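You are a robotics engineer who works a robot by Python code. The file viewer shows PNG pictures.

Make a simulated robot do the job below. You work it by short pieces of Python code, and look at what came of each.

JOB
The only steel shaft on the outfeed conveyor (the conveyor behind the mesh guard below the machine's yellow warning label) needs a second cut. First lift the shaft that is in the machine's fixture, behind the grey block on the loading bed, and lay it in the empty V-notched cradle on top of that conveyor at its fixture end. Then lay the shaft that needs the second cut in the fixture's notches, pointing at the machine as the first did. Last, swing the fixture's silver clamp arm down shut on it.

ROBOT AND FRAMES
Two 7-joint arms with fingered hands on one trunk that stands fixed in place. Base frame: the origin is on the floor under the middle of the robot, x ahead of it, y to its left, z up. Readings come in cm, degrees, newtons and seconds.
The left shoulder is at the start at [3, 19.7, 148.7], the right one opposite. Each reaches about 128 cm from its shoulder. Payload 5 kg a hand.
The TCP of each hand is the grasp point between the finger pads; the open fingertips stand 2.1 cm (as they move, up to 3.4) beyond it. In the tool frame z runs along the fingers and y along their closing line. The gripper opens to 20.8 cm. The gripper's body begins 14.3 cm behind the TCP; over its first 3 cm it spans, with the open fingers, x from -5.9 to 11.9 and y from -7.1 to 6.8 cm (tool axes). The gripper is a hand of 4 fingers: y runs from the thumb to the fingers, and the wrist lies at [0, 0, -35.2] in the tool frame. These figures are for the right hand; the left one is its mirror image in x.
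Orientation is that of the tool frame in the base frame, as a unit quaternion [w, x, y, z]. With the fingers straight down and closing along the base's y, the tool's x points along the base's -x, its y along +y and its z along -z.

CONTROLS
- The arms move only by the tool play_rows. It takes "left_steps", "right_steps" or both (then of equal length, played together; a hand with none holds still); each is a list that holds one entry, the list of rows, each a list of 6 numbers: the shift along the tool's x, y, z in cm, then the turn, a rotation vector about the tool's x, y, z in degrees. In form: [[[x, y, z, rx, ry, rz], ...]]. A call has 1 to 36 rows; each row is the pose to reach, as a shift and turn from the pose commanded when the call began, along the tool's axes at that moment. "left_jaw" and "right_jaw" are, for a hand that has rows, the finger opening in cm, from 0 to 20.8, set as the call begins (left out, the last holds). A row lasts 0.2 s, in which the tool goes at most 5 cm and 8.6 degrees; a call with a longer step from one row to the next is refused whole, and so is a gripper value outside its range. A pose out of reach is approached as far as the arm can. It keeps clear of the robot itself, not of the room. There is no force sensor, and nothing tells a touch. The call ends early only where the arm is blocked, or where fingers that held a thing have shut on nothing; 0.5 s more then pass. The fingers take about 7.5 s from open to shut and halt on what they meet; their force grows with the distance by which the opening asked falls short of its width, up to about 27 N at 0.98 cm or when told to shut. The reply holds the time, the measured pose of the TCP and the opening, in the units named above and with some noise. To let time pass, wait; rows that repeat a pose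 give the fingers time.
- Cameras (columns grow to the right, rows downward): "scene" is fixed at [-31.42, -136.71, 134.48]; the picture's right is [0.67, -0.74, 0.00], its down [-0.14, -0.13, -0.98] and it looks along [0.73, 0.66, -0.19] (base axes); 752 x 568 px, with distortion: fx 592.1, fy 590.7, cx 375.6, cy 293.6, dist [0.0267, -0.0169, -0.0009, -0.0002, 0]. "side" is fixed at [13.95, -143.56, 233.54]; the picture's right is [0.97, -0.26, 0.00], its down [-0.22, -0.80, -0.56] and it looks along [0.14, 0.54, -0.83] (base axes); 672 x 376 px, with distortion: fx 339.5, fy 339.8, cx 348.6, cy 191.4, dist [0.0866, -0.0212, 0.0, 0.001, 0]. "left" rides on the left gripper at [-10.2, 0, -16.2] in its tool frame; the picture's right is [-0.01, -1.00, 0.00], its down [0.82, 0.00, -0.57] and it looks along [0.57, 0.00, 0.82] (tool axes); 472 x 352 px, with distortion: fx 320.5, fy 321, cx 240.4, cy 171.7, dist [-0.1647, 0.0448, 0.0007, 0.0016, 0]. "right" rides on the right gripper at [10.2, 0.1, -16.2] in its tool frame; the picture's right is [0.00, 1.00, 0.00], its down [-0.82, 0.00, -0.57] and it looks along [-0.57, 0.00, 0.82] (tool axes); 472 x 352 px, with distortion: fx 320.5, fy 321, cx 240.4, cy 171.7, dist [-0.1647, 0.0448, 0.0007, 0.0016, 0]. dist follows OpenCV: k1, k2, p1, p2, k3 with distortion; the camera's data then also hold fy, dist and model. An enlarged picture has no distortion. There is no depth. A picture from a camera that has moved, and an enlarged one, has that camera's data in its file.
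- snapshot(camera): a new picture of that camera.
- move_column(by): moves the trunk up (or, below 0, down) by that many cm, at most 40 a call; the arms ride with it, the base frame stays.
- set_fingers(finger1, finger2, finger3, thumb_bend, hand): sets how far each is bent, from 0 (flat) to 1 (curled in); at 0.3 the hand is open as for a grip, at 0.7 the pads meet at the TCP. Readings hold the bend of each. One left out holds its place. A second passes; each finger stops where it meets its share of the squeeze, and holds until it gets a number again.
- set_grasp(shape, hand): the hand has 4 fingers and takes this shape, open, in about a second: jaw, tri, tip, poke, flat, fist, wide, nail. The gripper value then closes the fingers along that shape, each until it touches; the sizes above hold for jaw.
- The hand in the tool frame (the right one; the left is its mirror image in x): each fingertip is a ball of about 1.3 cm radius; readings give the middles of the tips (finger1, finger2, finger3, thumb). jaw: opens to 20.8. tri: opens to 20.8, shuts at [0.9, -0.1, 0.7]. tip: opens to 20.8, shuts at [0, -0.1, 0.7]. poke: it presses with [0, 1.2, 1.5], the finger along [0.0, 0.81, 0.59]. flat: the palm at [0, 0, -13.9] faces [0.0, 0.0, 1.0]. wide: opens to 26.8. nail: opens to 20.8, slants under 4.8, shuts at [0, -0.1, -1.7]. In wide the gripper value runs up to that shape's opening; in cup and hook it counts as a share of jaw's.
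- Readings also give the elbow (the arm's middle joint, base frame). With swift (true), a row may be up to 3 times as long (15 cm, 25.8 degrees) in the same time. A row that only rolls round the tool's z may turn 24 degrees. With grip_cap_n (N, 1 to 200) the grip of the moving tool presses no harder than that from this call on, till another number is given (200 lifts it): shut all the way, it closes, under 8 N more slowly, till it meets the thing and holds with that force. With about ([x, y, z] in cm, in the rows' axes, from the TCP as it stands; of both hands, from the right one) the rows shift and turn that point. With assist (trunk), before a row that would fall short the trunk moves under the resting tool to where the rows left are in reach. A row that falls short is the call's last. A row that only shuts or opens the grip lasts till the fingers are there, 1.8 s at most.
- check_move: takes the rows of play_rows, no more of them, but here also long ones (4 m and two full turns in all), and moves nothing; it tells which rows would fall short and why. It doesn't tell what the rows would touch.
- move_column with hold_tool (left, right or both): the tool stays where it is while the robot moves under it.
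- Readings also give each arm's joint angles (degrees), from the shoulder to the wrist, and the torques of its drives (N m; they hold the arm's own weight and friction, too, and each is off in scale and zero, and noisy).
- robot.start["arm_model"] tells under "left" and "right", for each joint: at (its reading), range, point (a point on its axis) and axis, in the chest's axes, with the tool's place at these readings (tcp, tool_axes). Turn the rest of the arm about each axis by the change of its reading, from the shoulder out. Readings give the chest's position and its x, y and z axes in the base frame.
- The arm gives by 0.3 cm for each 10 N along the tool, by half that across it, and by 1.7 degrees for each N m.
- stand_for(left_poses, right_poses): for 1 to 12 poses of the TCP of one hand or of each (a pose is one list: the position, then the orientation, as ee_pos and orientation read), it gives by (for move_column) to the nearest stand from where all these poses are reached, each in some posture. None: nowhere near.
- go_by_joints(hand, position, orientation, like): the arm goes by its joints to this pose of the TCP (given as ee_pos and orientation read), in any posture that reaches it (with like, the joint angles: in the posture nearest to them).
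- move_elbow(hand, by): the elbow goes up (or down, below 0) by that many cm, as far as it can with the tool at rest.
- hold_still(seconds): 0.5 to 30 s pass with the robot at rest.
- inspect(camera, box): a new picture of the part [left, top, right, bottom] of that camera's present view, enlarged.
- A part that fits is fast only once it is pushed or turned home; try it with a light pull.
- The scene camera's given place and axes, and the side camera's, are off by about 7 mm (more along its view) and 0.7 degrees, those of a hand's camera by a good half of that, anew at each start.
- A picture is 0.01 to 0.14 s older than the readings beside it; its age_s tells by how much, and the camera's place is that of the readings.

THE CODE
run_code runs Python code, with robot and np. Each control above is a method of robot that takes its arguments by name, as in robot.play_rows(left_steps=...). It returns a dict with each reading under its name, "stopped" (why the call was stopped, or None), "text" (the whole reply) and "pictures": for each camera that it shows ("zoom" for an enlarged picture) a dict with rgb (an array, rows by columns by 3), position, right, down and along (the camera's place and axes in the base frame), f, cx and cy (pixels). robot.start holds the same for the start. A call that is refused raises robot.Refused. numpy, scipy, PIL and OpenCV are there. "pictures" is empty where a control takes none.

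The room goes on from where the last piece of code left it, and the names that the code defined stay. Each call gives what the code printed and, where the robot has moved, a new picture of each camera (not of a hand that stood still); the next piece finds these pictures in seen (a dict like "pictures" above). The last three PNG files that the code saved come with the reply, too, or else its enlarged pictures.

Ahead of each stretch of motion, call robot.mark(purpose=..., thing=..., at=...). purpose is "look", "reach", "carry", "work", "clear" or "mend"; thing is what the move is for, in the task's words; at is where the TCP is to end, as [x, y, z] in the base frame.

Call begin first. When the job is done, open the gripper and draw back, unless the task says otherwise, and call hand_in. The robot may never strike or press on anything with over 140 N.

Request:
begin()

```text
The code runs in /workdir/runs/start0.
time: 0.0
left_ee_pos: [75.28, -2.51, 132.67]
left_orientation: [0.0, 0.0, 1.0, 0.0]
left_finger_gap: 20.79
left_shape: jaw
left_bend: [0.3, 0.3, 0.3, 0.3]
left_fingertips: [[-3.66, 11.73, 0.81], [-0.07, 11.68, 0.78], [3.74, 11.73, 0.82], [0.03, -11.98, 0.6]]
left_joint angles: [-25.8, 45.8, -8.4, 76.2, -14.1, 65.8, 116.2]
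left_joint torques: [-13.94, -47.8, 4.79, -17.89, -0.2, 0.29, -0.02]
left_elbow: [37.11, 15.33, 182.51]
right_ee_pos: [4.2, -76.2, 131.91]
right_orientation: [-0.001, 0.0, 1.0, 0.0]
right_finger_gap: 20.8
right_shape: jaw
right_bend: [0.3, 0.3, 0.3, 0.3]
right_fingertips: [[3.71, 11.62, 0.93], [-0.06, 11.61, 0.91], [-3.67, 11.57, 0.92], [0.03, -11.91, 0.53]]
right_joint angles: [-15.3, -38.2, -72.6, 111.1, -50.6, 68.9, -135.0]
right_joint torques: [3.34, 19.49, 16.78, -14.17, 0.07, 0.06, -0.12]
right_elbow: [-23.38, -43.74, 180.85]
trunk travel left (down, up): [-33.9, 15.1]
chest position: [0.3, -0.35, 148.45]
chest axes: [[1.0, 0.0002, -0.002], [-0.0002, 1.0, 0.0024], [0.002, -0.0024, 1.0]]
at 0 s; pictures: scene, right, left, side
```

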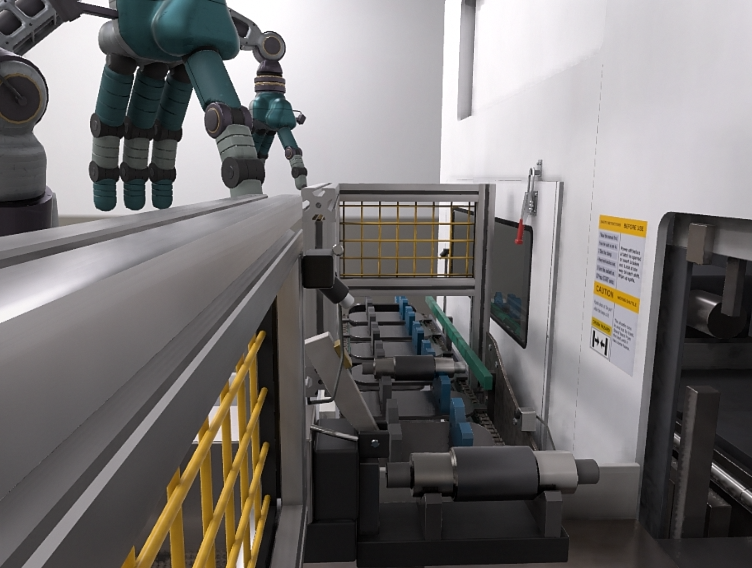

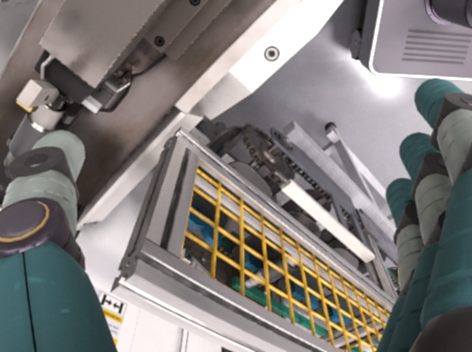

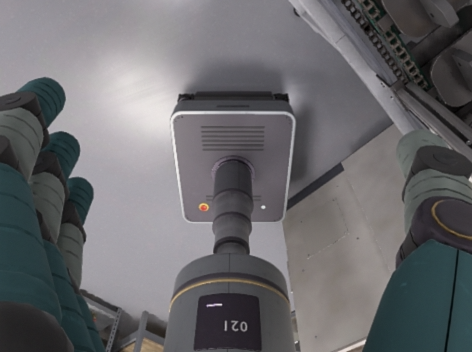

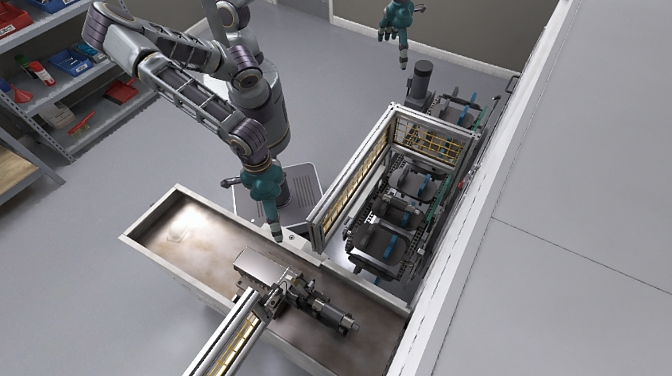

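```python
import json
print({k:(v if k not in('pictures','text') else None) for k,v in robot.start.items()})
for k,p in robot.start['pictures'].items():
    print(k,{a:b for a,b in p.items() if a!='rgb'})
from PIL import Image
Z={}
def zoom(cam,box,name):
    r=robot.inspect(camera=cam,box=box)
    p=r['pictures']['zoom']; Z[name]=p
    Image.fromarray(p['rgb']).save(name+'.png')
    print(name,p['rgb'].shape,{a:b for a,b in p.items() if a!='rgb'})
    return p
zoom('scene',[280,300,630,568],'s1')
zoom('side',[220,230,400,360],'d1')
zoom('side',[320,140,480,300],'d2')
```

```text
{'stopped': None, 'text': None, 'time': 0.0, 'left_ee_pos': [75.28, -2.51, 132.67], 'left_orientation': [0.0, 0.0, 1.0, 0.0], 'left_finger_gap': 20.79, 'left_shape': 'jaw', 'left_bend': [0.3, 0.3, 0.3, 0.3], 'left_fingertips': [[-3.66, 11.73, 0.81], [-0.07, 11.68, 0.78], [3.74, 11.73, 0.82], [0.03, -11.98, 0.6]], 'left_joint angles': [-25.8, 45.8, -8.4, 76.2, -14.1, 65.8, 116.2], 'left_joint torques': [-13.94, -47.8, 4.79, -17.89, -0.2, 0.29, -0.02], 'left_elbow': [37.11, 15.33, 182.51], 'right_ee_pos': [4.2, -76.2, 131.91], 'right_orientation': [-0.001, 0.0, 1.0, 0.0], 'right_finger_gap': 20.8, 'right_shape': 'jaw', 'right_bend': [0.3, 0.3, 0.3, 0.3], 'right_fingertips': [[3.71, 11.62, 0.93], [-0.06, 11.61, 0.91], [-3.67, 11.57, 0.92], [0.03, -11.91, 0.53]], 'right_joint angles': [-15.3, -38.2, -72.6, 111.1, -50.6, 68.9, -135.0], 'right_joint torques': [3.34, 19.49, 16.78, -14.17, 0.07, 0.06, -0.12], 'right_elbow': [-23.38, -43.74, 180.85], 'trunk travel left (down, up)': [-33.9, 15.1], 'chest position': [0.3, -0.35, 148.45], 'chest axes': [[1.0, 0.0002, -0.002], [-0.0002, 1.0, 0.0024], [0.002, -0.0024, 1.0]], 'pictures': None, 'arm_model': {'left': {'at': [-25.8, 45.77, -8.36, 76.19, -14.08,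 65.76, 116.24], 'range': [[-129.0, 129.0], [-84.0, 118.0], [-147.0, 147.0], [2.0, 147.0], [-164.0, 164.0], [-115.0, 115.0], [-172.0, 172.0]], 'point': [[2.73, 13.9, -16.58], [2.7, 20.04, 0.13], [11.94, 19.3, 11.09], [36.45, 15.82, 34.05], [50.02, 10.3, 32.13], [74.63, -1.84, 19.95], [74.66, -1.87, 12.95]], 'axis': [[-0.0019, 0.3451, 0.9386], [0.4358, 0.845, -0.3099], [-0.6436, 0.052, -0.7636], [0.3397, 0.9134, -0.2242], [-0.8196, 0.4044, 0.4058], [0.4417, 0.8971, -0.0018], [-0.0039, 0.004, 1.0]], 'slides': [False, False, False, False, False, False, False], 'tcp': [74.77, -1.98, -15.27], 'tool_axes': [[-1.0, -0.0005, -0.0039], [-0.0005, 1.0, -0.004], [0.0039, -0.004, -1.0]]}, 'right': {'at': [-15.27, -38.22, -72.64, 111.13, -50.61, 68.87, -134.95], 'range': [[-129.0, 129.0], [-84.0, 118.0], [-147.0, 147.0], [2.0, 147.0], [-164.0, 164.0], [-115.0, 115.0], [-172.0, 172.0]], 'point': [[2.73, -13.27, -16.51], [2.7, -19.33, 0.22], [-5.89, -25.37, 10.01], [-23.86, -43.21, 32.34], [-16.18, -55.59, 29.87], [3.67, -75.42, 19.18], [3.69, -75.45, 12.18]], 'axis': [[0.0019, 0.3407, -0.9402], [-0.264, 0.907, 0.3281], [-0.5982, -0.4208, 0.682], [0.6434, 0.2551, 0.7218], [0.6612, -0.6604, -0.356], [0.7065, 0.7077, -0.0007], [0.0029, -0.0039, -1.0]], 'slides': [False, False, False, False, False, False, False], 'tcp': [3.78, -75.56, -16.04], 'tool_axes': [[-1.0, -0.0001, -0.0029], [-0.0001, 1.0, -0.0039], [0.0029, -0.0039, -1.0]]}}}
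scene {'position': array([ -31.42, -136.71,  134.48]), 'right': array([ 0.6702, -0.7421,  0.    ]), 'down': array([-0.1441, -0.1302, -0.981 ]), 'along': array([ 0.728 ,  0.6575, -0.1942]), 'f': 592.1, 'cx': 375.6, 'cy': 293.6, 'fy': 590.7, 'dist': array([ 0.0267, -0.0169, -0.0009, -0.0002,  0.    ]), 'model': 'radial', 'age_s': 0.047}
right {'position': array([ -5.87, -76.28, 148.17]), 'right': array([3.4e-03, 1.0e+00, 6.0e-04]), 'down': array([ 0.8212, -0.0031,  0.5706]), 'along': array([ 0.5706, -0.0014, -0.8213]), 'f': 320.5, 'cx': 240.4, 'cy': 171.7, 'fy': 321.0, 'dist': array([-0.1647,  0.0448,  0.0007,  0.0016,  0.    ]), 'model': 'radial', 'age_s': 0.043}
left {'position': array([ 85.57,  -2.67, 148.72]), 'right': array([ 6.2e-03, -1.0e+00, -5.0e-04]), 'down': array([-0.8197, -0.0054,  0.5727]), 'along': array([-0.5727, -0.0031, -0.8197]), 'f': 320.5, 'cx': 240.4, 'cy': 171.7, 'fy': 321.0, 'dist': array([-0.1647,  0.0448,  0.0007,  0.0016,  0.    ]), 'model': 'radial', 'age_s': 0.039}
side {'position': array([  13.95, -143.56,  233.54]), 'right': array([ 0.9657, -0.2596,  0.    ]), 'down': array([-0.2155, -0.8016, -0.5577]), 'along': array([ 0.1448,  0.5386, -0.83  ]), 'f': 339.5, 'cx': 348.6, 'cy': 191.4, 'fy': 339.8, 'dist': array([ 0.0866, -0.0212,  0.    ,  0.001 ,  0.    ]), 'model': 'radial', 'age_s': 0.071}
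s1 (567, 752, 3) {'position': array([ -31.42, -136.71,  134.48]), 'right': array([ 0.6702, -0.7421,  0.    ]), 'down': array([-0.1441, -0.1302, -0.981 ]), 'along': array([ 0.728 ,  0.6575, -0.1942]), 'f': 1255.2, 'cx': 208.6, 'cy': -13.7, 'age_s': 0.047}
d1 (378, 672, 3) {'position': array([  13.95, -143.56,  233.54]), 'right': array([ 0.9657, -0.2596,  0.    ]), 'down': array([-0.2155, -0.8016, -0.5577]), 'along': array([ 0.1448,  0.5386, -0.83  ]), 'f': 1009.1, 'cx': 448.6, 'cy': -113.3, 'age_s': 0.071}
d2 (378, 672, 3) {'position': array([  13.95, -143.56,  233.54]), 'right': array([ 0.9657, -0.2596,  0.    ]), 'down': array([-0.2155, -0.8016, -0.5577]), 'along': array([ 0.1448,  0.5386, -0.83  ]), 'f': 807.0, 'cx': 215.8, 'cy': 121.7, 'age_s': 0.071}
at 0 s; pictures: s1.png, d1.png, d2.png
```

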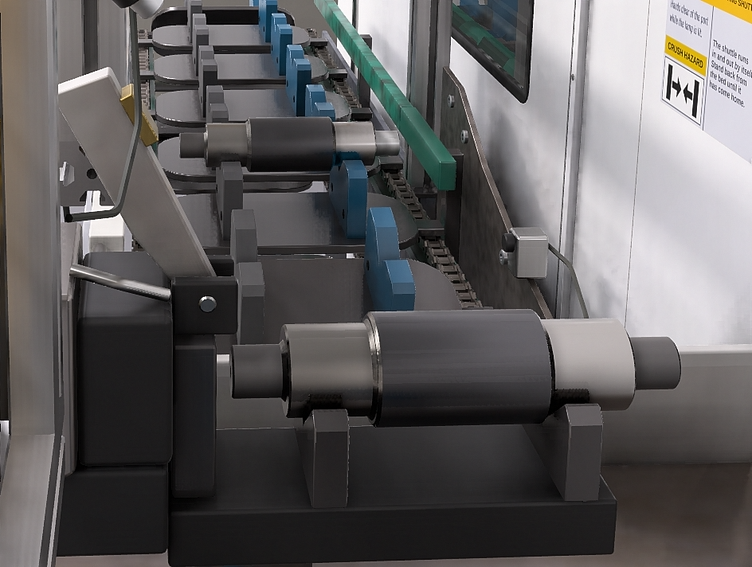

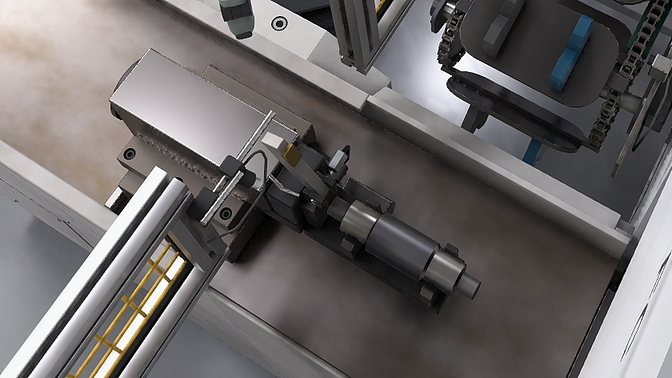

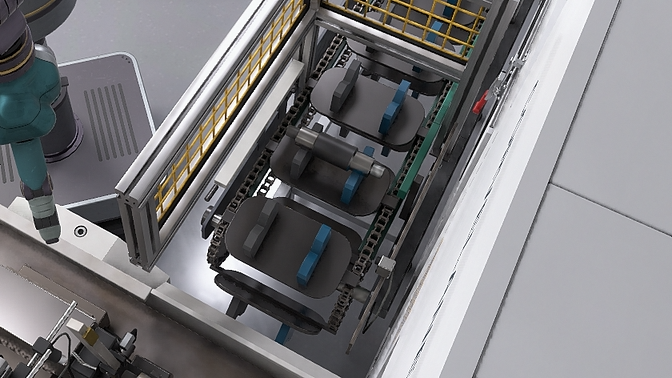

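```python
zoom('side',[265,270,375,340],'d3')
zoom('side',[335,185,445,275],'d4')
zoom('scene',[330,330,490,450],'s2')
```

```text
d3 (378, 672, 3) {'position': array([  13.95, -143.56,  233.54]), 'right': array([ 0.9657, -0.2596,  0.    ]), 'down': array([-0.2155, -0.8016, -0.5577]), 'along': array([ 0.1448,  0.5386, -0.83  ]), 'f': 1876.4, 'cx': 492.5, 'cy': -430.3, 'age_s': 0.071}
d4 (378, 672, 3) {'position': array([  13.95, -143.56,  233.54]), 'right': array([ 0.9657, -0.2596,  0.    ]), 'down': array([-0.2155, -0.8016, -0.5577]), 'along': array([ 0.1448,  0.5386, -0.83  ]), 'f': 1432.2, 'cx': 162.7, 'cy': 27.0, 'age_s': 0.071}
s2 (567, 752, 3) {'position': array([ -31.42, -136.71,  134.48]), 'right': array([ 0.6702, -0.7421,  0.    ]), 'down': array([-0.1441, -0.1302, -0.981 ]), 'along': array([ 0.728 ,  0.6575, -0.1942]), 'f': 2783.7, 'cx': 214.3, 'cy': -170.3, 'age_s': 0.047}
at 0 s; pictures: d3.png, d4.png, s2.png
```

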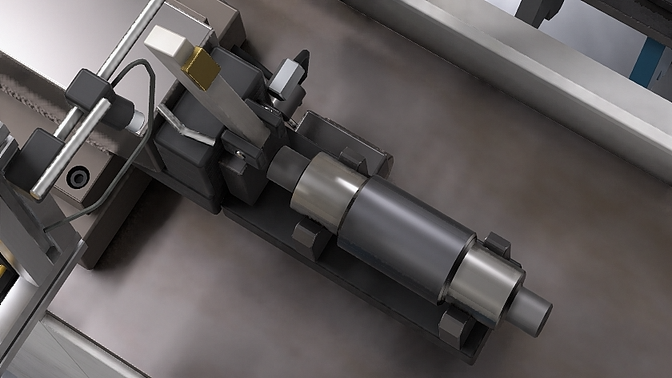

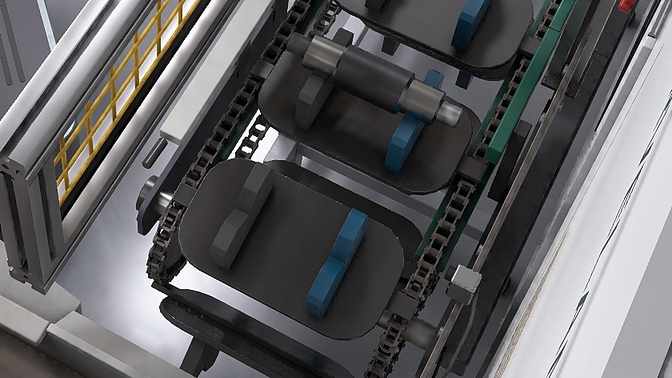

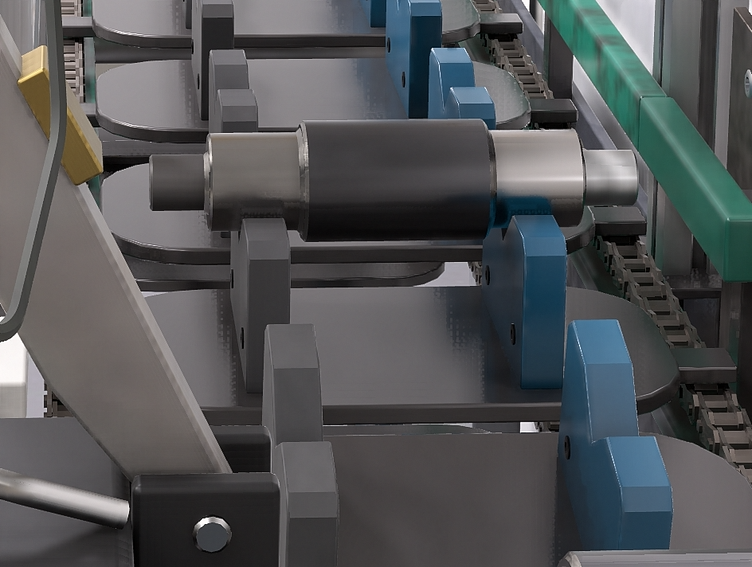

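```python
import cv2
from scipy.spatial.transform import Rotation as Rot
np.set_printoptions(precision=2,suppress=True,linewidth=160)
def ray(p,uv):
    u,v=uv
    if 'dist' in p and p['dist'] is not None:
        K=np.array([[p['f'],0,p['cx']],[0,p.get('fy',p['f']),p['cy']],[0,0,1]])
        x,y=cv2.undistortPointsIter(np.array([[[u,v]]],float),K,np.array(p['dist'],float),None,None,(3,100,1e-9))[0,0]
    else:
        x=(u-p['cx'])/p['f'];y=(v-p['cy'])/p['f']
    d=np.array(p['along'])+x*np.array(p['right'])+y*np.array(p['down'])
    return np.array(p['position'],float),d/np.linalg.norm(d)
def proj(p,X):
    X=np.atleast_2d(X)-np.array(p['position'])
    c=np.stack([X@np.array(p['right']),X@np.array(p['down']),X@np.array(p['along'])],1)
    if 'dist' in p and p['dist'] is not None:
        K=np.array([[p['f'],0,p['cx']],[0,p.get('fy',p['f']),p['cy']],[0,0,1]])
        return cv2.projectPoints(c,np.zeros(3),np.zeros(3),K,np.array(p['dist'],float))[0][:,0]
    return np.stack([p['f']*c[:,0]/c[:,2]+p['cx'],p['f']*c[:,1]/c[:,2]+p['cy']],1)
def tri(*obs):
    A=np.zeros((3,3));b=np.zeros(3);R=[ray(p,uv) for p,uv in obs]
    for o,d in R:
        M=np.eye(3)-np.outer(d,d);A+=M;b+=M@o
    X=np.linalg.solve(A,b)
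    return X,[round(float(np.linalg.norm(np.cross(X-o,d))),2) for o,d in R]
def onz(p,uv,z):
    o,d=ray(p,uv);return o+d*(z-o[2])/d[2]
S=robot.start['pictures']
print('A far end',tri((Z['s1'],(677,363)),(Z['d3'],(543,321))))
print('A near end',tri((Z['s1'],(232,371)),(Z['d3'],(275,162))))
print('A big far',tri((Z['s1'],(548,366)),(Z['d3'],(453,272))))
print('A big near',tri((Z['s1'],(375,368)),(Z['d3'],(357,210))))
print('B far end',tri((Z['s2'],(635,177)),(Z['d4'],(458,117))))
print('B near end',tri((Z['s2'],(151,182)),(Z['d4'],(290,41))))
print('hinge',tri((Z['s1'],(208,304)),(Z['d3'],(240,155))))
zoom('scene',[295,325,415,465],'s3')
zoom('scene',[370,425,610,568],'s4')
zoom('side',[265,260,325,310],'d5')
```

```text
A far end (array([  24.04, -117.22,  105.47]), [0.74, 0.74])
A near end (array([   9.04, -102.71,  105.8 ]), [0.86, 0.86])
A big far (array([  19.15, -112.97,  105.79]), [0.6, 0.6])
A big near (array([  13.8 , -107.25,  105.7 ]), [0.8, 0.8])
B far end (array([ 66.08, -73.94,  96.38]), [0.71, 0.71])
B near end (array([ 51.  , -59.65,  96.67]), [0.78, 0.78])
hinge (array([   7.05, -102.99,  109.9 ]), [0.83, 0.83])
s3 (567, 752, 3) {'position': array([ -31.42, -136.71,  134.48]), 'right': array([ 0.67, -0.74,  0.  ]), 'down': array([-0.14, -0.13, -0.98]), 'along': array([ 0.73,  0.66, -0.19]), 'f': 2397.7, 'cx': 459.3, 'cy': -127.6, 'age_s': 0.047}
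s4 (567, 752, 3) {'position': array([ -31.42, -136.71,  134.48]), 'right': array([ 0.67, -0.74,  0.  ]), 'down': array([-0.14, -0.13, -0.98]), 'along': array([ 0.73,  0.66, -0.19]), 'f': 1862.8, 'cx': 17.5, 'cy': -353.6, 'age_s': 0.047}
d5 (378, 672, 3) {'position': array([  13.95, -143.56,  233.54]), 'right': array([ 0.97, -0.26,  0.  ]), 'down': array([-0.22, -0.8 , -0.56]), 'along': array([ 0.14,  0.54, -0.83]), 'f': 2601.6, 'cx': 743.6, 'cy': -521.2, 'age_s': 0.071}
at 0 s; pictures: s3.png, s4.png, d5.png
```

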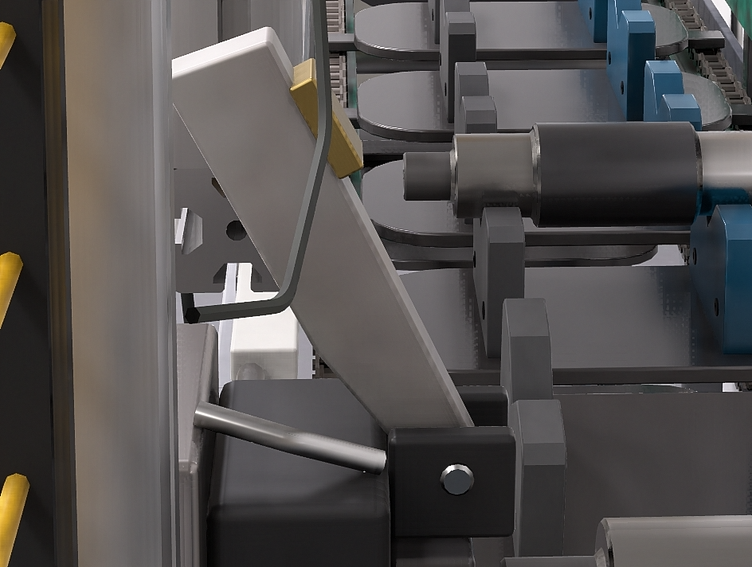

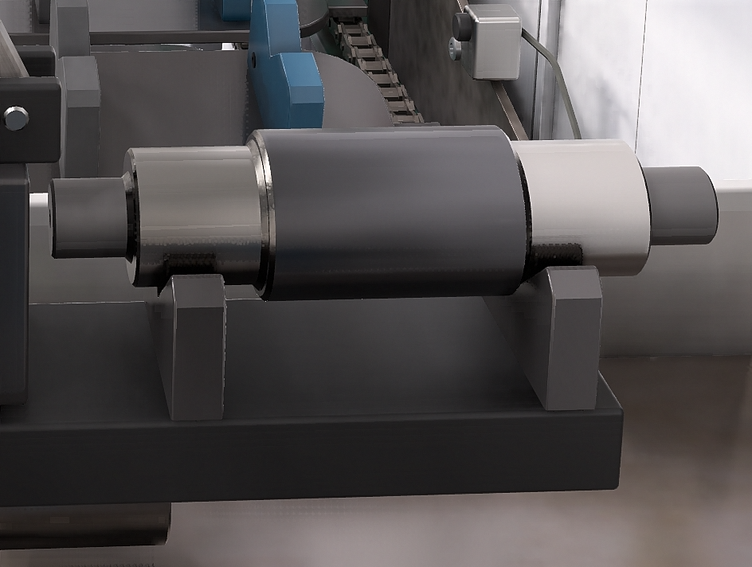

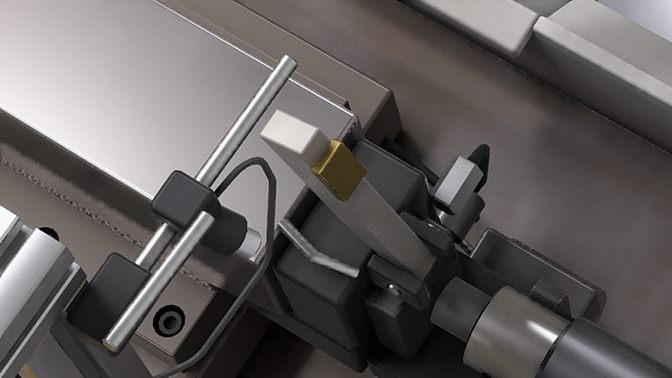

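```python
zoom('scene',[70,120,330,260],'s5')
zoom('side',[240,190,340,270],'d6')
zoom('side',[360,20,500,150],'d7')
```

```text
s5 (567, 752, 3) {'position': array([ -31.42, -136.71,  134.48]), 'right': array([ 0.67, -0.74,  0.  ]), 'down': array([-0.14, -0.13, -0.98]), 'along': array([ 0.73,  0.66, -0.19]), 'f': 1724.6, 'cx': 884.3, 'cy': 584.5, 'age_s': 0.047}
d6 (378, 672, 3) {'position': array([  13.95, -143.56,  233.54]), 'right': array([ 0.97, -0.26,  0.  ]), 'down': array([-0.22, -0.8 , -0.56]), 'along': array([ 0.14,  0.54, -0.83]), 'f': 1610.7, 'cx': 612.1, 'cy': 6.7, 'age_s': 0.071}
d7 (378, 672, 3) {'position': array([  13.95, -143.56,  233.54]), 'right': array([ 0.97, -0.26,  0.  ]), 'down': array([-0.22, -0.8 , -0.56]), 'along': array([ 0.14,  0.54, -0.83]), 'f': 1007.2, 'cx': 98.9, 'cy': 498.1, 'age_s': 0.071}
at 0 s; pictures: s5.png, d6.png, d7.png
```

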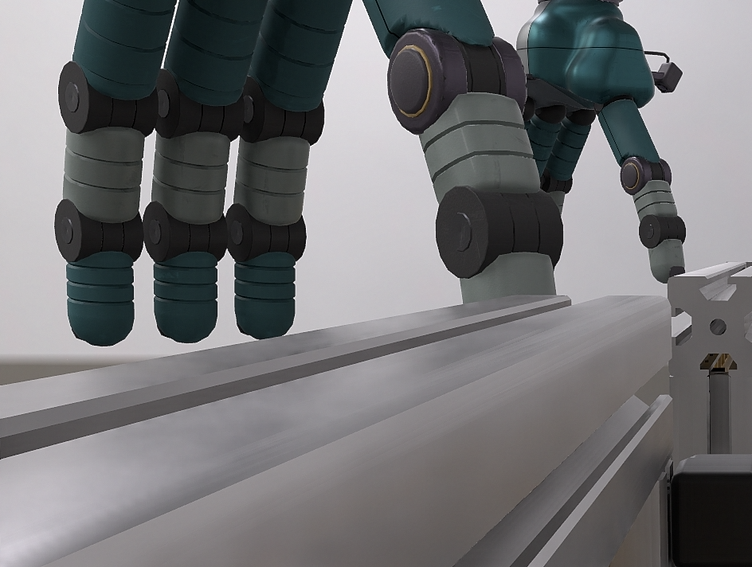

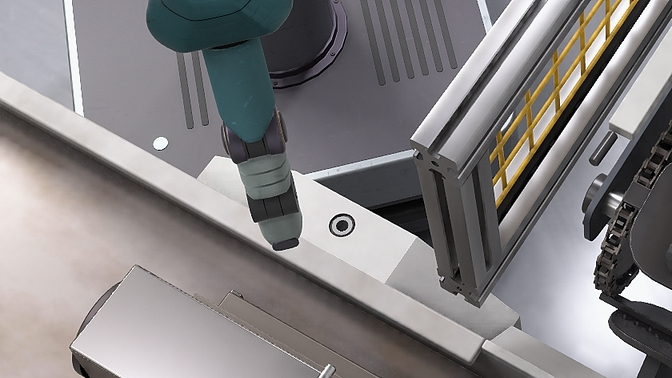

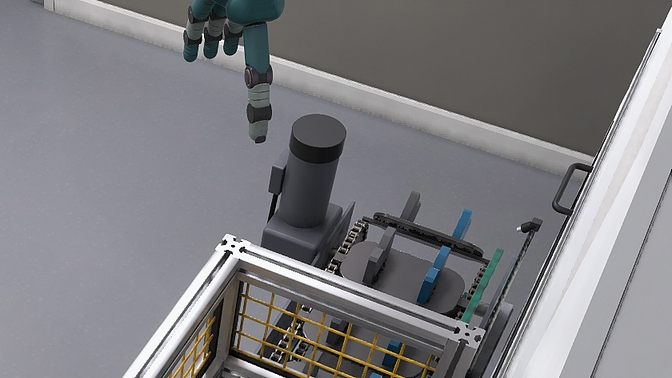

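```python
def Rq(q): return Rot.from_quat([q[1],q[2],q[3],q[0]]).as_matrix()
def qR(R):
    q=Rot.from_matrix(R).as_quat();return [float(q[3]),float(q[0]),float(q[1]),float(q[2])]
def tips(r,h): return np.array(r[h+'_ee_pos'])+np.array(r[h+'_fingertips'])@Rq(r[h+'_orientation']).T
st=robot.start
TR=tips(st,'right');TL=tips(st,'left')
print(TR,TL)
print('s5',proj(Z['s5'],TR),proj(Z['s5'],TL))
print('d6',proj(Z['d6'],TR));print('d7',proj(Z['d7'],TL))
print('right',proj(S['right'],TR))
print('guard corner', tri((Z['s5'],(671,279)),(Z['d6'],(411,143))), tri((Z['d6'],(461,171)),(S['right'],(112,287))))
zoom('right',[0,0,236,176],'r1')
zoom('right',[60,100,380,340],'r2')
zoom('scene',[270,170,520,350],'s6')
```

```text
[[  0.49 -64.58 130.99]
 [  4.26 -64.59 131.  ]
 [  7.87 -64.63 130.98]
 [  4.17 -88.11 131.38]] [[ 78.94   9.22 131.86]
 [ 75.35   9.17 131.89]
 [ 71.54   9.22 131.85]
 [ 75.25 -14.49 132.07]]
s5 [[107.19 329.12]
 [194.89 325.65]
 [273.4  323.24]
 [524.   336.27]] [[549.41 269.11]
 [520.85 269.2 ]
 [489.   270.03]
 [675.27 269.8 ]]
d6 [[182.82 -34.5 ]
 [231.11 -44.68]
 [277.09 -53.83]
 [273.01 214.84]]
d7 [[231.02  41.86]
 [211.63  44.94]
 [190.7   48.29]
 [258.02 125.96]]
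right [[437.62  94.  ]
 [419.97 148.52]
 [404.12 191.93]
 [ 57.89 151.64]]
guard corner (array([ 14.15, -85.23, 132.86]), [0.7, 0.7]) (array([ 17.83, -88.  , 131.6 ]), [0.28, 0.28])
r1 (351, 472, 3) {'position': array([ -5.87, -76.28, 148.17]), 'right': array([0., 1., 0.]), 'down': array([ 0.82, -0.  ,  0.57]), 'along': array([ 0.57, -0.  , -0.82]), 'f': 553.0, 'cx': 479.5, 'cy': 342.2, 'age_s': 0.043}
r2 (351, 472, 3) {'position': array([ -5.87, -76.28, 148.17]), 'right': array([0., 1., 0.]), 'down': array([ 0.82, -0.  ,  0.57]), 'along': array([ 0.57, -0.  , -0.82]), 'f': 428.4, 'cx': 269.2, 'cy': 102.2, 'age_s': 0.043}
s6 (567, 752, 3) {'position': array([ -31.42, -136.71,  134.48]), 'right': array([ 0.67, -0.74,  0.  ]), 'down': array([-0.14, -0.13, -0.98]), 'along': array([ 0.73,  0.66, -0.19]), 'f': 1783.7, 'cx': 317.6, 'cy': 384.7, 'age_s': 0.047}
at 0 s; pictures: r1.png, r2.png, s6.png
```

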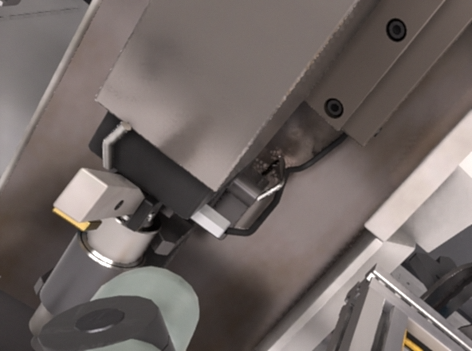

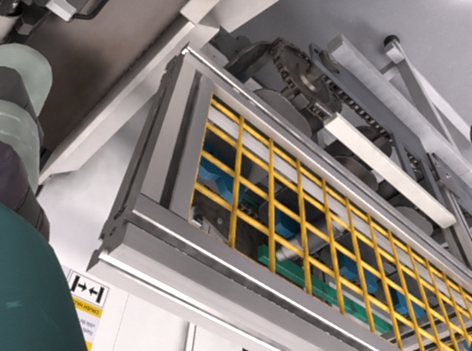

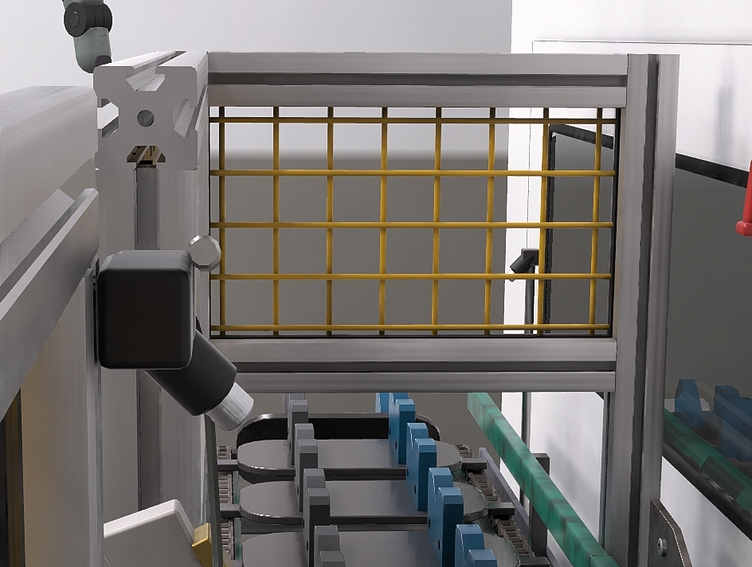

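```python
from scipy.optimize import least_squares
CAM={}
for n in Z: CAM[n]={'s':'scene','d':'side','r':'right'}[n[0]]
for c in ('scene','side','right'): Z[c+'0']=S[c];CAM[c+'0']=c
corr={c:np.zeros(6) for c in ('scene','side','right')}
def cc(p,c,cr=None):
    k=(cr or corr)[c]
    R=np.stack([p['right'],p['down'],p['along']],1)
    R2=R@Rot.from_rotvec(np.radians(k[3:])).as_matrix()
    q=dict(p);q['position']=np.array(p['position'])+R@k[:3];q['right'],q['down'],q['along']=R2.T
    return q
def C(n,cr=None): return cc(Z[n],CAM[n],cr)
known=[(TR[0],'s5',(100,316),2),(TR[1],'s5',(185.5,314),2),(TR[2],'s5',(264.5,312.5),2),(TL[3],'s5',(667,266),3),
(TR[3],'d6',(281,228),4),(TL[3],'d7',(258,131),2),(TL[0],'d7',(230,48),1.5),(TL[1],'d7',(210,51),1.5),(TL[2],'d7',(190,55),1.5),
(TR[0],'right0',(435,98),3),(TR[1],'right0',(418,150),3),(TR[2],'right0',(403,194),3),(TR[3],'right0',(60,153),4)]
ties={'Afar':[('s1',(677,363),2),('d3',(543,321),2)],'Anear':[('s1',(232,371),2),('d3',(275,162),3)],
'Bfar':[('s2',(635,177),2),('d4',(458,117),2)],'Bnear':[('s2',(151,182),2),('d4',(290,41),2)],
'hinge':[('s3',(456,480),2),('d5',(393,292),2)],
'g1':[('s6',(96,67),2),('d6',(411,141),2)],'g2':[('s6',(196,68),2),('d6',(461,170),2),('r2',(87,272),3)],
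'clampc1':[('s3',(268,41),2),('d5',(299,154),2),('r1',(53,206),2)],
'clampc2':[('s1',(58,88),2),('d5',(261,135),2),('r1',(81,168),2)],
'bolt':[('d6',(342,225),1.5),('right0',(272,53),1)],
'post':[('s6',(679,55),3),('d7',(477,347),3)],
'rod':[('s6',(203,252),3),('d5',(111,346),3)],
}
def bundle(extra=None,verbose=True):
    global corr,P
    names=list(ties);cams=list(corr)
    X0=[tri(*[(C(n),uv) for n,uv,_ in ties[k]])[0] for k in names]
    def f(x):
        cr={c:x[6*i:6*i+6] for i,c in enumerate(cams)};X=x[6*len(cams):].reshape(-1,3);r=[];cache={}
        def G(n):
            if n not in cache: cache[n]=C(n,cr)
            return cache[n]
        for c in cams:
            s=np.array([.5,.5,.8,.5,.5,.5])*(0.55 if c=='right' else 1);r+=list(cr[c]/s)
        for Xk,n,uv,s in known: r+=list((proj(G(n),Xk)[0]-uv)/s)
        for k,Xk in zip(names,X):
            for n,uv,s in ties[k]: r+=list((proj(G(n),Xk)[0]-uv)/s)
        if extra: r+=list(extra(dict(zip(names,X))))
        return np.array(r)
    s=least_squares(f,np.concatenate([corr[c] for c in cams]+X0),loss='soft_l1',f_scale=1.5)
    corr={c:s.x[6*i:6*i+6] for i,c in enumerate(cams)};P=dict(zip(names,s.x[6*len(cams):].reshape(-1,3)))
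    print(corr,s.cost)
    if verbose:
        for k in names: print(k,P[k],M(P[k]),[(n,np.round(proj(C(n),P[k])[0]-uv,1).tolist()) for n,uv,_ in ties[k]])
        print([np.round(proj(C(n),Xk)[0]-uv,1).tolist() for Xk,n,uv,s in known])
ang=np.radians(-44);RM=Rot.from_rotvec([0,0,ang]).as_matrix()
M=lambda X:np.array(X)@RM
Bs=lambda m:np.array(m)@RM.T
ex=lambda P:[(P['Afar'][2]-P['Anear'][2])/.1,(P['Bfar'][2]-P['Bnear'][2])/.1,(P['post'][2]-P['g2'][2])/.3]
bundle(ex)
```

```text
{'scene': array([ 0.15,  0.49, -0.23,  0.05,  0.23, -0.18]), 'side': array([-0.32, -0.42, -0.37,  0.18, -0.04,  0.41]), 'right': array([ 0.01, -0.13, -0.12,  0.04,  0.06,  0.02])} 11.078277333333718
Afar [  23.67 -117.16  105.42] [ 98.41 -67.84 105.42] [('s1', [-0.4, -0.6]), ('d3', [0.1, 0.7])]
Anear [   8.95 -102.31  105.44] [ 77.51 -67.38 105.44] [('s1', [0.1, 0.5]), ('d3', [0.2, -0.8])]
Bfar [ 66.23 -73.89  96.21] [98.97 -7.15 96.21] [('s2', [-0.4, -0.6]), ('d4', [0.4, 1.2])]
Bnear [ 51.47 -59.11  96.23] [78.09 -6.77 96.23] [('s2', [-0.2, 0.4]), ('d4', [0.7, 0.0])]
hinge [   6.86 -102.62  109.58] [ 76.22 -69.06 109.58] [('s3', [0.6, 0.2]), ('d5', [-1.0, -1.0])]
g1 [ 14.35 -84.49 132.74] [ 69.01 -50.81 132.74] [('s6', [0.0, 0.0]), ('d6', [-0.1, -0.0])]
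g2 [ 17.03 -87.34 132.7 ] [ 72.92 -51.   132.7 ] [('s6', [2.4, 0.5]), ('d6', [-5.2, -3.9]), ('r2', [-0.2, -1.7])]
clampc1 [  4.61 -98.86 119.84] [ 71.99 -67.92 119.84] [('s3', [-0.2, -0.9]), ('d5', [1.4, 1.3]), ('r1', [1.0, -2.0])]
clampc2 [  3.02 -97.21 119.19] [ 69.7  -67.83 119.19] [('s1', [-2.7, 0.9]), ('d5', [0.7, 0.2]), ('r1', [-1.1, 2.2])]
bolt [  6.56 -71.31  97.76] [ 54.25 -46.74  97.76] [('d6', [-0.1, 0.2]), ('right0', [0.1, 0.1])]
post [ 87.1  -66.84 132.6 ] [109.09  12.42 132.6 ] [('s6', [0.4, -0.6]), ('d7', [-0.6, -0.6])]
rod [  -3.27 -108.19  129.16] [ 72.81 -80.1  129.16] [('s6', [0.0, 0.0]), ('d5', [-0.0, -0.0])]
[[-1.5, 0.7], [0.8, 0.0], [0.3, -0.2], [0.8, -0.3], [0.4, -0.5], [-0.4, 0.7], [-0.1, -0.1], [0.6, 0.1], [-0.2, -0.4], [0.9, -1.3], [0.5, 0.7], [-0.2, -0.3], [-1.6, 1.0]]
at 0 s; pictures: none, as the robot has not moved
```

```python
ang=np.radians(-45);RM=Rot.from_rotvec([0,0,ang]).as_matrix()
for k in P: print(k,M(P[k]))
def onm(n,uv,ax,val):
    o,d=ray(C(n),uv);o=M(o);d=M(d);return o+d*(val-o[ax])/d[ax]
vA=M(P['Anear'])[1]
print('A profile')
for uv in [(52,180),(52,257),(130,149),(130,286),(258,130),(262,300),(390,127),(390,298),(515,126),(520,295),(585,140),(585,276),(645,205),(714,205),(680,167),(680,244)]:
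    print(uv,onm('s4',uv,1,vA))
print('V near front top',M(tri((C('s4'),(173,276)),(C('d3'),(301,220)))[0]),M(tri((C('s4'),(597,267)),(C('d3'),(467,319)))[0]))
for uv in [(173,276),(224,275),(174,308),(172,419),(222,419),(548,267),(597,267),(546,410),(596,409),(622,409)]:
    print(uv,onm('s4',uv,1,vA-3.0))
zoom('side',[345,215,415,275],'d8')
zoom('side',[365,190,430,240],'d9')
zoom('scene',[375,380,485,460],'s7')
```

```text
Afar [ 99.58 -66.11 105.42]
Anear [ 78.67 -66.02 105.44]
Bfar [99.08 -5.42 96.21]
Bnear [78.19 -5.4  96.23]
hinge [ 77.42 -67.72 109.58]
g1 [ 69.89 -49.6  132.74]
g2 [ 73.8  -49.72 132.7 ]
clampc1 [ 73.16 -66.65 119.84]
clampc2 [ 70.87 -66.61 119.19]
bolt [ 55.06 -45.78  97.76]
post [108.86  14.32 132.6 ]
rod [ 74.19 -78.81 129.16]
A profile
(52, 180) [ 78.65 -66.02 106.71]
(52, 257) [ 78.67 -66.02 104.12]
(130, 149) [ 81.06 -66.02 107.69]
(130, 286) [ 81.13 -66.02 103.06]
(258, 130) [ 85.03 -66.02 108.23]
(262, 300) [ 85.32 -66.02 102.46]
(390, 127) [ 89.17 -66.02 108.24]
(390, 298) [ 89.42 -66.02 102.42]
(515, 126) [ 93.12 -66.02 108.19]
(520, 295) [ 93.6  -66.02 102.4 ]
(585, 140) [ 95.37 -66.02 107.67]
(585, 276) [ 95.67 -66.02 103.01]
(645, 205) [ 97.45 -66.02 105.41]
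(714, 205) [ 99.68 -66.02 105.35]
(680, 167) [ 98.48 -66.02 106.68]
(680, 244) [ 98.68 -66.02 104.04]
V near front top [ 82.15 -68.3  104.68] [ 95.11 -68.27 104.62]
(173, 276) [ 82.04 -69.02 105.1 ]
(224, 275) [ 83.56 -69.02 105.09]
(174, 308) [ 82.09 -69.02 104.06]
(172, 419) [ 82.1  -69.02 100.39]
(222, 419) [ 83.62 -69.02 100.34]
(548, 267) [ 93.33 -69.02 105.08]
(597, 267) [ 94.83 -69.02 105.04]
(546, 410) [ 93.56 -69.02 100.33]
(596, 409) [ 95.11 -69.02 100.31]
(622, 409) [ 95.92 -69.02 100.29]
d8 (378, 672, 3) {'position': array([  13.95, -143.56,  233.54]), 'right': array([ 0.97, -0.26,  0.  ]), 'down': array([-0.22, -0.8 , -0.56]), 'along': array([ 0.14,  0.54, -0.83]), 'f': 2151.3, 'cx': 137.8, 'cy': -148.9, 'age_s': 0.071}
d9 (378, 672, 3) {'position': array([  13.95, -143.56,  233.54]), 'right': array([ 0.97, -0.26,  0.  ]), 'down': array([-0.22, -0.8 , -0.56]), 'along': array([ 0.14,  0.54, -0.83]), 'f': 2568.5, 'cx': -32.1, 'cy': 10.7, 'age_s': 0.071}
s7 (567, 752, 3) {'position': array([ -31.42, -136.71,  134.48]), 'right': array([ 0.67, -0.74,  0.  ]), 'down': array([-0.14, -0.13, -0.98]), 'along': array([ 0.73,  0.66, -0.19]), 'f': 4054.6, 'cx': 3.8, 'cy': -583.3, 'age_s': 0.047}
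at 0 s; pictures: d8.png, d9.png, s7.png
```

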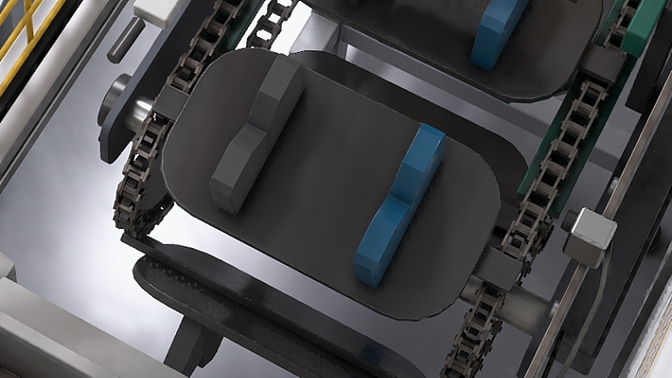

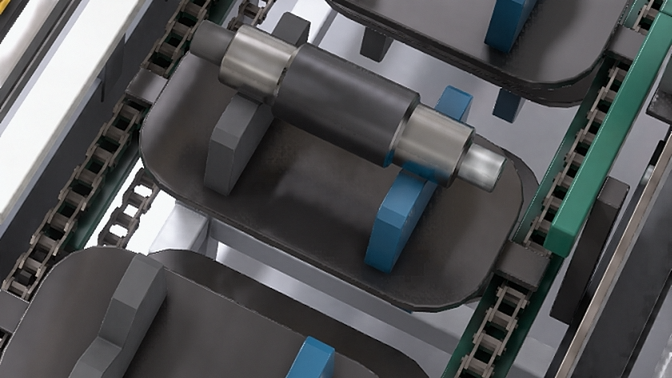

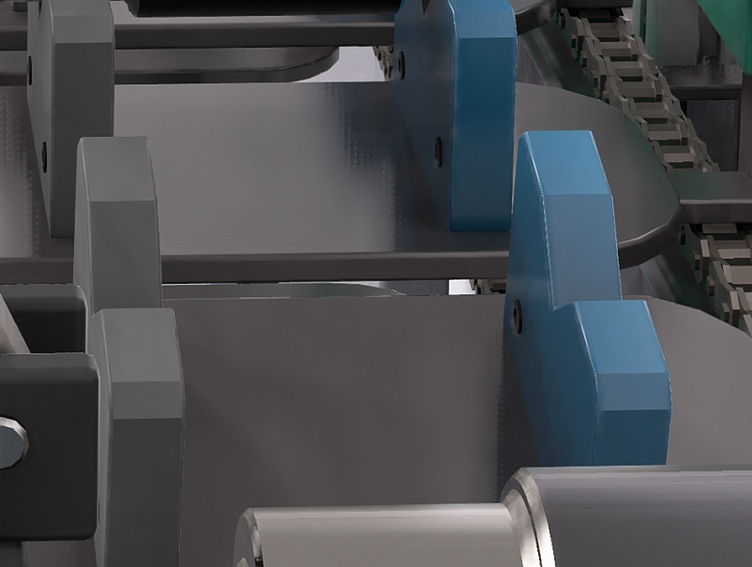

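```python
ties.update({
'cb_farL':[('s7',(523,131),2),('d8',(421,124),2)],'cb_farR':[('s7',(592,131),2),('d8',(445,134),2)],
'cb_farVL':[('s7',(539,194),2),('d8',(403,162),2)],'cb_farVR':[('s7',(611,194),2),('d8',(427,172),2)],
'cb_nearVL':[('s7',(574,301),2),('d8',(373,217),3)],'cb_nearVR':[('s7',(646,301),2),('d8',(398,229),3)],
'cb_nearL':[('s7',(595,374),2),('d8',(354,258),2)],'cb_nearR':[('s7',(668,373),2),('d8',(379,269),2)],
'cg_farL':[('s7',(80,138),2),('d8',(278,54),2)],'cg_farR':[('s7',(147,137),2),('d8',(301,65),2)],
'cg_nearL':[('s7',(108,382),2),('d8',(210,177),2)],'cg_nearR':[('s7',(182,381),2),('d8',(232,188),2)],
'Bb_botL':[('s7',(452,231),2),('d9',(365,264),2)],'Bb_botR':[('s7',(511,231),2),('d9',(389,273),2)],
'Bg_botL':[('s7',(52,237),2),('d9',(205,185),2)],
})
ex=lambda P:[(P['Afar'][2]-P['Anear'][2])/.1,(P['Bfar'][2]-P['Bnear'][2])/.1,(P['post'][2]-P['g2'][2])/.3,(P['cb_farL'][2]-P['cg_farL'][2])/.05]
bundle(ex)
AM=st['arm_model']['right']
def fk(q,chest):
    R=np.eye(3);t=np.zeros(3);pts=[]
    for i in range(7):
        p=np.array(AM['point'][i]);a=np.array(AM['axis'][i]);a=a/np.linalg.norm(a)
        Ri=Rot.from_rotvec(a*np.radians(q[i]-AM['at'][i])).as_matrix()
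        pts.append(R@p+t+chest)
        t=R@(p-Ri@p)+t;R=R@Ri
    return np.array(pts),R@np.array(AM['tcp'])+t+chest,R@np.array(AM['tool_axes']).T
print(M(fk(st['right_joint angles'],np.array(st['chest position']))[0]))
print(M(st['right_ee_pos']),M(TR),M(st['left_ee_pos']))
```

```text
Traceback (most recent call last):
  File "code8", line 13, in <module>
    bundle(ex)
    ~~~~~~^^^^
  File "code6", line 30, in bundle
    X0=[tri(*[(C(n),uv) for n,uv,_ in ties[k]])[0] for k in names]
               ~^^^
  File "code6", line 13, in C
    def C(n,cr=None): return cc(Z[n],CAM[n],cr)
                                     ~~~^^^
KeyError: 's7'
at 0 s; pictures: none, as the robot has not moved
```

```python
def zoom(cam,box,name):
    p=robot.inspect(camera=cam,box=box)['pictures']['zoom']; Z[name]=p;CAM[name]=cam
    Image.fromarray(p['rgb']).save(name+'.png')
    return p
for n in Z:
    if n not in CAM: CAM[n]={'s':'scene','d':'side','r':'right'}[n[0]]
bundle(ex)
AM=st['arm_model']['right']
def fk(q,chest):
    R=np.eye(3);t=np.zeros(3);pts=[]
    for i in range(7):
        p=np.array(AM['point'][i]);a=np.array(AM['axis'][i]);a=a/np.linalg.norm(a)
        Ri=Rot.from_rotvec(a*np.radians(q[i]-AM['at'][i])).as_matrix()
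        pts.append(R@p+t+chest)
        t=R@(p-Ri@p)+t;R=R@Ri
    return np.array(pts),R@np.array(AM['tcp'])+t+chest,R@np.array(AM['tool_axes']).T
print(M(fk(st['right_joint angles'],np.array(st['chest position']))[0]))
print(M(st['right_ee_pos']),M(TR),M(st['left_ee_pos']))
```

```text
{'scene': array([ 0.15,  0.45, -0.39,  0.01,  0.28, -0.2 ]), 'side': array([-0.31, -0.31, -0.25,  0.22, -0.04,  0.4 ]), 'right': array([ 0.01, -0.12, -0.11,  0.01,  0.08,  0.01])} 18.54449256377969
Afar [  23.73 -117.21  105.38] [ 99.66 -66.1  105.38] [('s1', [-1.4, -0.6]), ('d3', [0.9, 2.1])]
Anear [   9.   -102.32  105.39] [ 78.72 -65.99 105.39] [('s1', [-0.1, 0.2]), ('d3', [0.5, -0.1])]
Bfar [ 66.29 -73.97  96.17] [99.18 -5.43 96.17] [('s2', [-0.8, -0.6]), ('d4', [1.3, 2.1])]
Bnear [ 51.53 -59.16  96.18] [78.27 -5.39 96.18] [('s2', [-0.5, 0.2]), ('d4', [1.3, 0.6])]
hinge [   6.92 -102.62  109.53] [ 77.46 -67.67 109.53] [('s3', [0.3, 0.1]), ('d5', [-0.5, -0.5])]
g1 [ 14.36 -84.52 132.76] [ 69.92 -49.61 132.76] [('s6', [0.1, 0.0]), ('d6', [-0.2, -0.1])]
g2 [ 17.06 -87.34 132.72] [ 73.82 -49.7  132.72] [('s6', [2.3, 0.6]), ('d6', [-5.1, -4.2]), ('r2', [-0.4, -1.4])]
clampc1 [  4.64 -98.86 119.82] [ 73.19 -66.62 119.82] [('s3', [-0.2, -0.9]), ('d5', [1.3, 1.4]), ('r1', [1.0, -1.9])]
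clampc2 [  3.05 -97.21 119.17] [ 70.9  -66.58 119.17] [('s1', [-2.5, 0.9]), ('d5', [0.6, 0.3]), ('r1', [-1.0, 2.3])]
bolt [  6.6  -71.29  97.75] [ 55.08 -45.75  97.75] [('d6', [-0.2, 0.2]), ('right0', [0.1, 0.2])]
post [ 87.08 -66.96 132.61] [108.92  14.23 132.61] [('s6', [0.1, -0.8]), ('d7', [-0.1, -0.1])]
rod [  -3.22 -108.18  129.18] [ 74.22 -78.78 129.18] [('s6', [0.3, 0.1]), ('d5', [-0.5, -0.4])]
cb_farL [ 51.12 -81.16  95.83] [ 93.54 -21.24  95.83] [('s7', [-0.4, -0.2]), ('d8', [0.8, 0.9])]
cb_farR [ 52.53 -82.34  95.73] [ 95.37 -21.08  95.73] [('s7', [-0.5, -0.2]), ('d8', [1.0, 1.1])]
cb_farVL [ 48.95 -83.2   95.3 ] [ 93.44 -24.22  95.3 ] [('s7', [0.6, 0.2]), ('d8', [-1.3, -1.4])]
cb_farVR [ 50.37 -84.4   95.21] [ 95.3  -24.06  95.21] [('s7', [0.4, 0.1]), ('d8', [-0.7, -0.8])]
cb_nearVL [ 45.79 -86.39  94.4 ] [ 93.47 -28.71  94.4 ] [('s7', [-0.0, -0.0]), ('d8', [0.0, 0.0])]
cb_nearVR [ 47.16 -87.56  94.3 ] [ 95.26 -28.56  94.3 ] [('s7', [0.3, 0.1]), ('d8', [-1.2, -1.4])]
cb_nearL [ 43.54 -88.54  93.93] [ 93.4  -31.82  93.93] [('s7', [0.9, 0.3]), ('d8', [-2.2, -2.8])]
cb_nearR [ 44.97 -89.63  93.8 ] [ 95.18 -31.58  93.8 ] [('s7', [1.1, 0.3]), ('d8', [-2.8, -4.1])]
cg_farL [ 43.02 -73.06  95.83] [ 82.08 -21.24  95.83] [('s7', [-0.6, -0.2]), ('d8', [1.3, 1.2])]
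cg_farR [ 44.31 -74.24  95.79] [ 83.82 -21.16  95.79] [('s7', [-0.0, -0.0]), ('d8', [0.1, 0.1])]
cg_nearL [ 35.78 -80.2   93.79] [ 82.01 -31.41  93.79] [('s7', [-0.4, -0.1]), ('d8', [1.0, 0.9])]
cg_nearR [ 37.03 -81.4   93.76] [ 83.74 -31.37  93.76] [('s7', [-0.3, -0.1]), ('d8', [0.7, 0.7])]
Bb_botL [ 58.31 -74.01  88.88] [ 93.56 -11.11  88.88] [('s7', [0.4, 0.1]), ('d9', [-0.7, -0.8])]
Bb_botR [ 59.63 -75.11  88.79] [ 95.27 -10.95  88.79] [('s7', [-0.4, -0.1]), ('d9', [0.6, 0.6])]
Bg_botL [ 50.33 -65.79  88.84] [ 82.11 -10.93  88.84] [('s7', [-0.0, -0.0]), ('d9', [0.0, 0.0])]
[[-1.2, 0.8], [0.9, 0.0], [0.3, -0.2], [-0.1, -0.8], [-0.2, -0.7], [-0.3, 0.7], [0.0, -0.0], [0.7, 0.2], [-0.1, -0.3], [1.0, -1.5], [0.4, 0.6], [-0.3, -0.4], [-1.8, 0.7]]
[[ 11.77  -7.49 131.94]
 [ 16.04 -11.79 148.67]
 [ 14.24 -22.14 158.46]
 [ 14.17 -47.45 180.8 ]
 [ 28.35 -50.77 178.34]
 [ 56.42 -50.74 167.67]
 [ 56.46 -50.75 160.67]]
[ 56.85 -50.91 131.91] [[ 46.01 -45.32 130.99]
 [ 48.68 -42.66 131.  ]
 [ 51.26 -40.14 130.98]
 [ 65.25 -59.36 131.38]] [ 55.01  51.46 132.67]
at 0 s; pictures: none, as the robot has not moved
```

```python
zoom('scene',[285,230,385,325],'s8')
zoom('side',[235,255,310,335],'d10')
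zoom('scene',[60,0,320,220],'s9')
for z in (126.5,127.5,128.5,129.2):
    print(z,[onm('d5',uv,2,z) for uv in [(140,265),(290,63),(205,217),(185,200),(252,243)]])
```

```text
126.5 [array([ 72.32, -75.2 , 126.5 ]), array([ 72.64, -64.93, 126.5 ]), array([ 73.46, -72.24, 126.5 ]), array([ 72.3 , -72.06, 126.5 ]), array([ 75.82, -72.16, 126.5 ])]
127.5 [array([ 72.68, -75.36, 127.5 ]), array([ 73.  , -65.18, 127.5 ]), array([ 73.81, -72.42, 127.5 ]), array([ 72.66, -72.25, 127.5 ]), array([ 76.15, -72.34, 127.5 ])]
128.5 [array([ 73.04, -75.51, 128.5 ]), array([ 73.36, -65.43, 128.5 ]), array([ 74.16, -72.6 , 128.5 ]), array([ 73.02, -72.43, 128.5 ]), array([ 76.48, -72.52, 128.5 ])]
129.2 [array([ 73.29, -75.62, 129.2 ]), array([ 73.61, -65.6 , 129.2 ]), array([ 74.41, -72.73, 129.2 ]), array([ 73.27, -72.56, 129.2 ]), array([ 76.7 , -72.65, 129.2 ])]
at 0 s; pictures: s8.png, d10.png, s9.png
```

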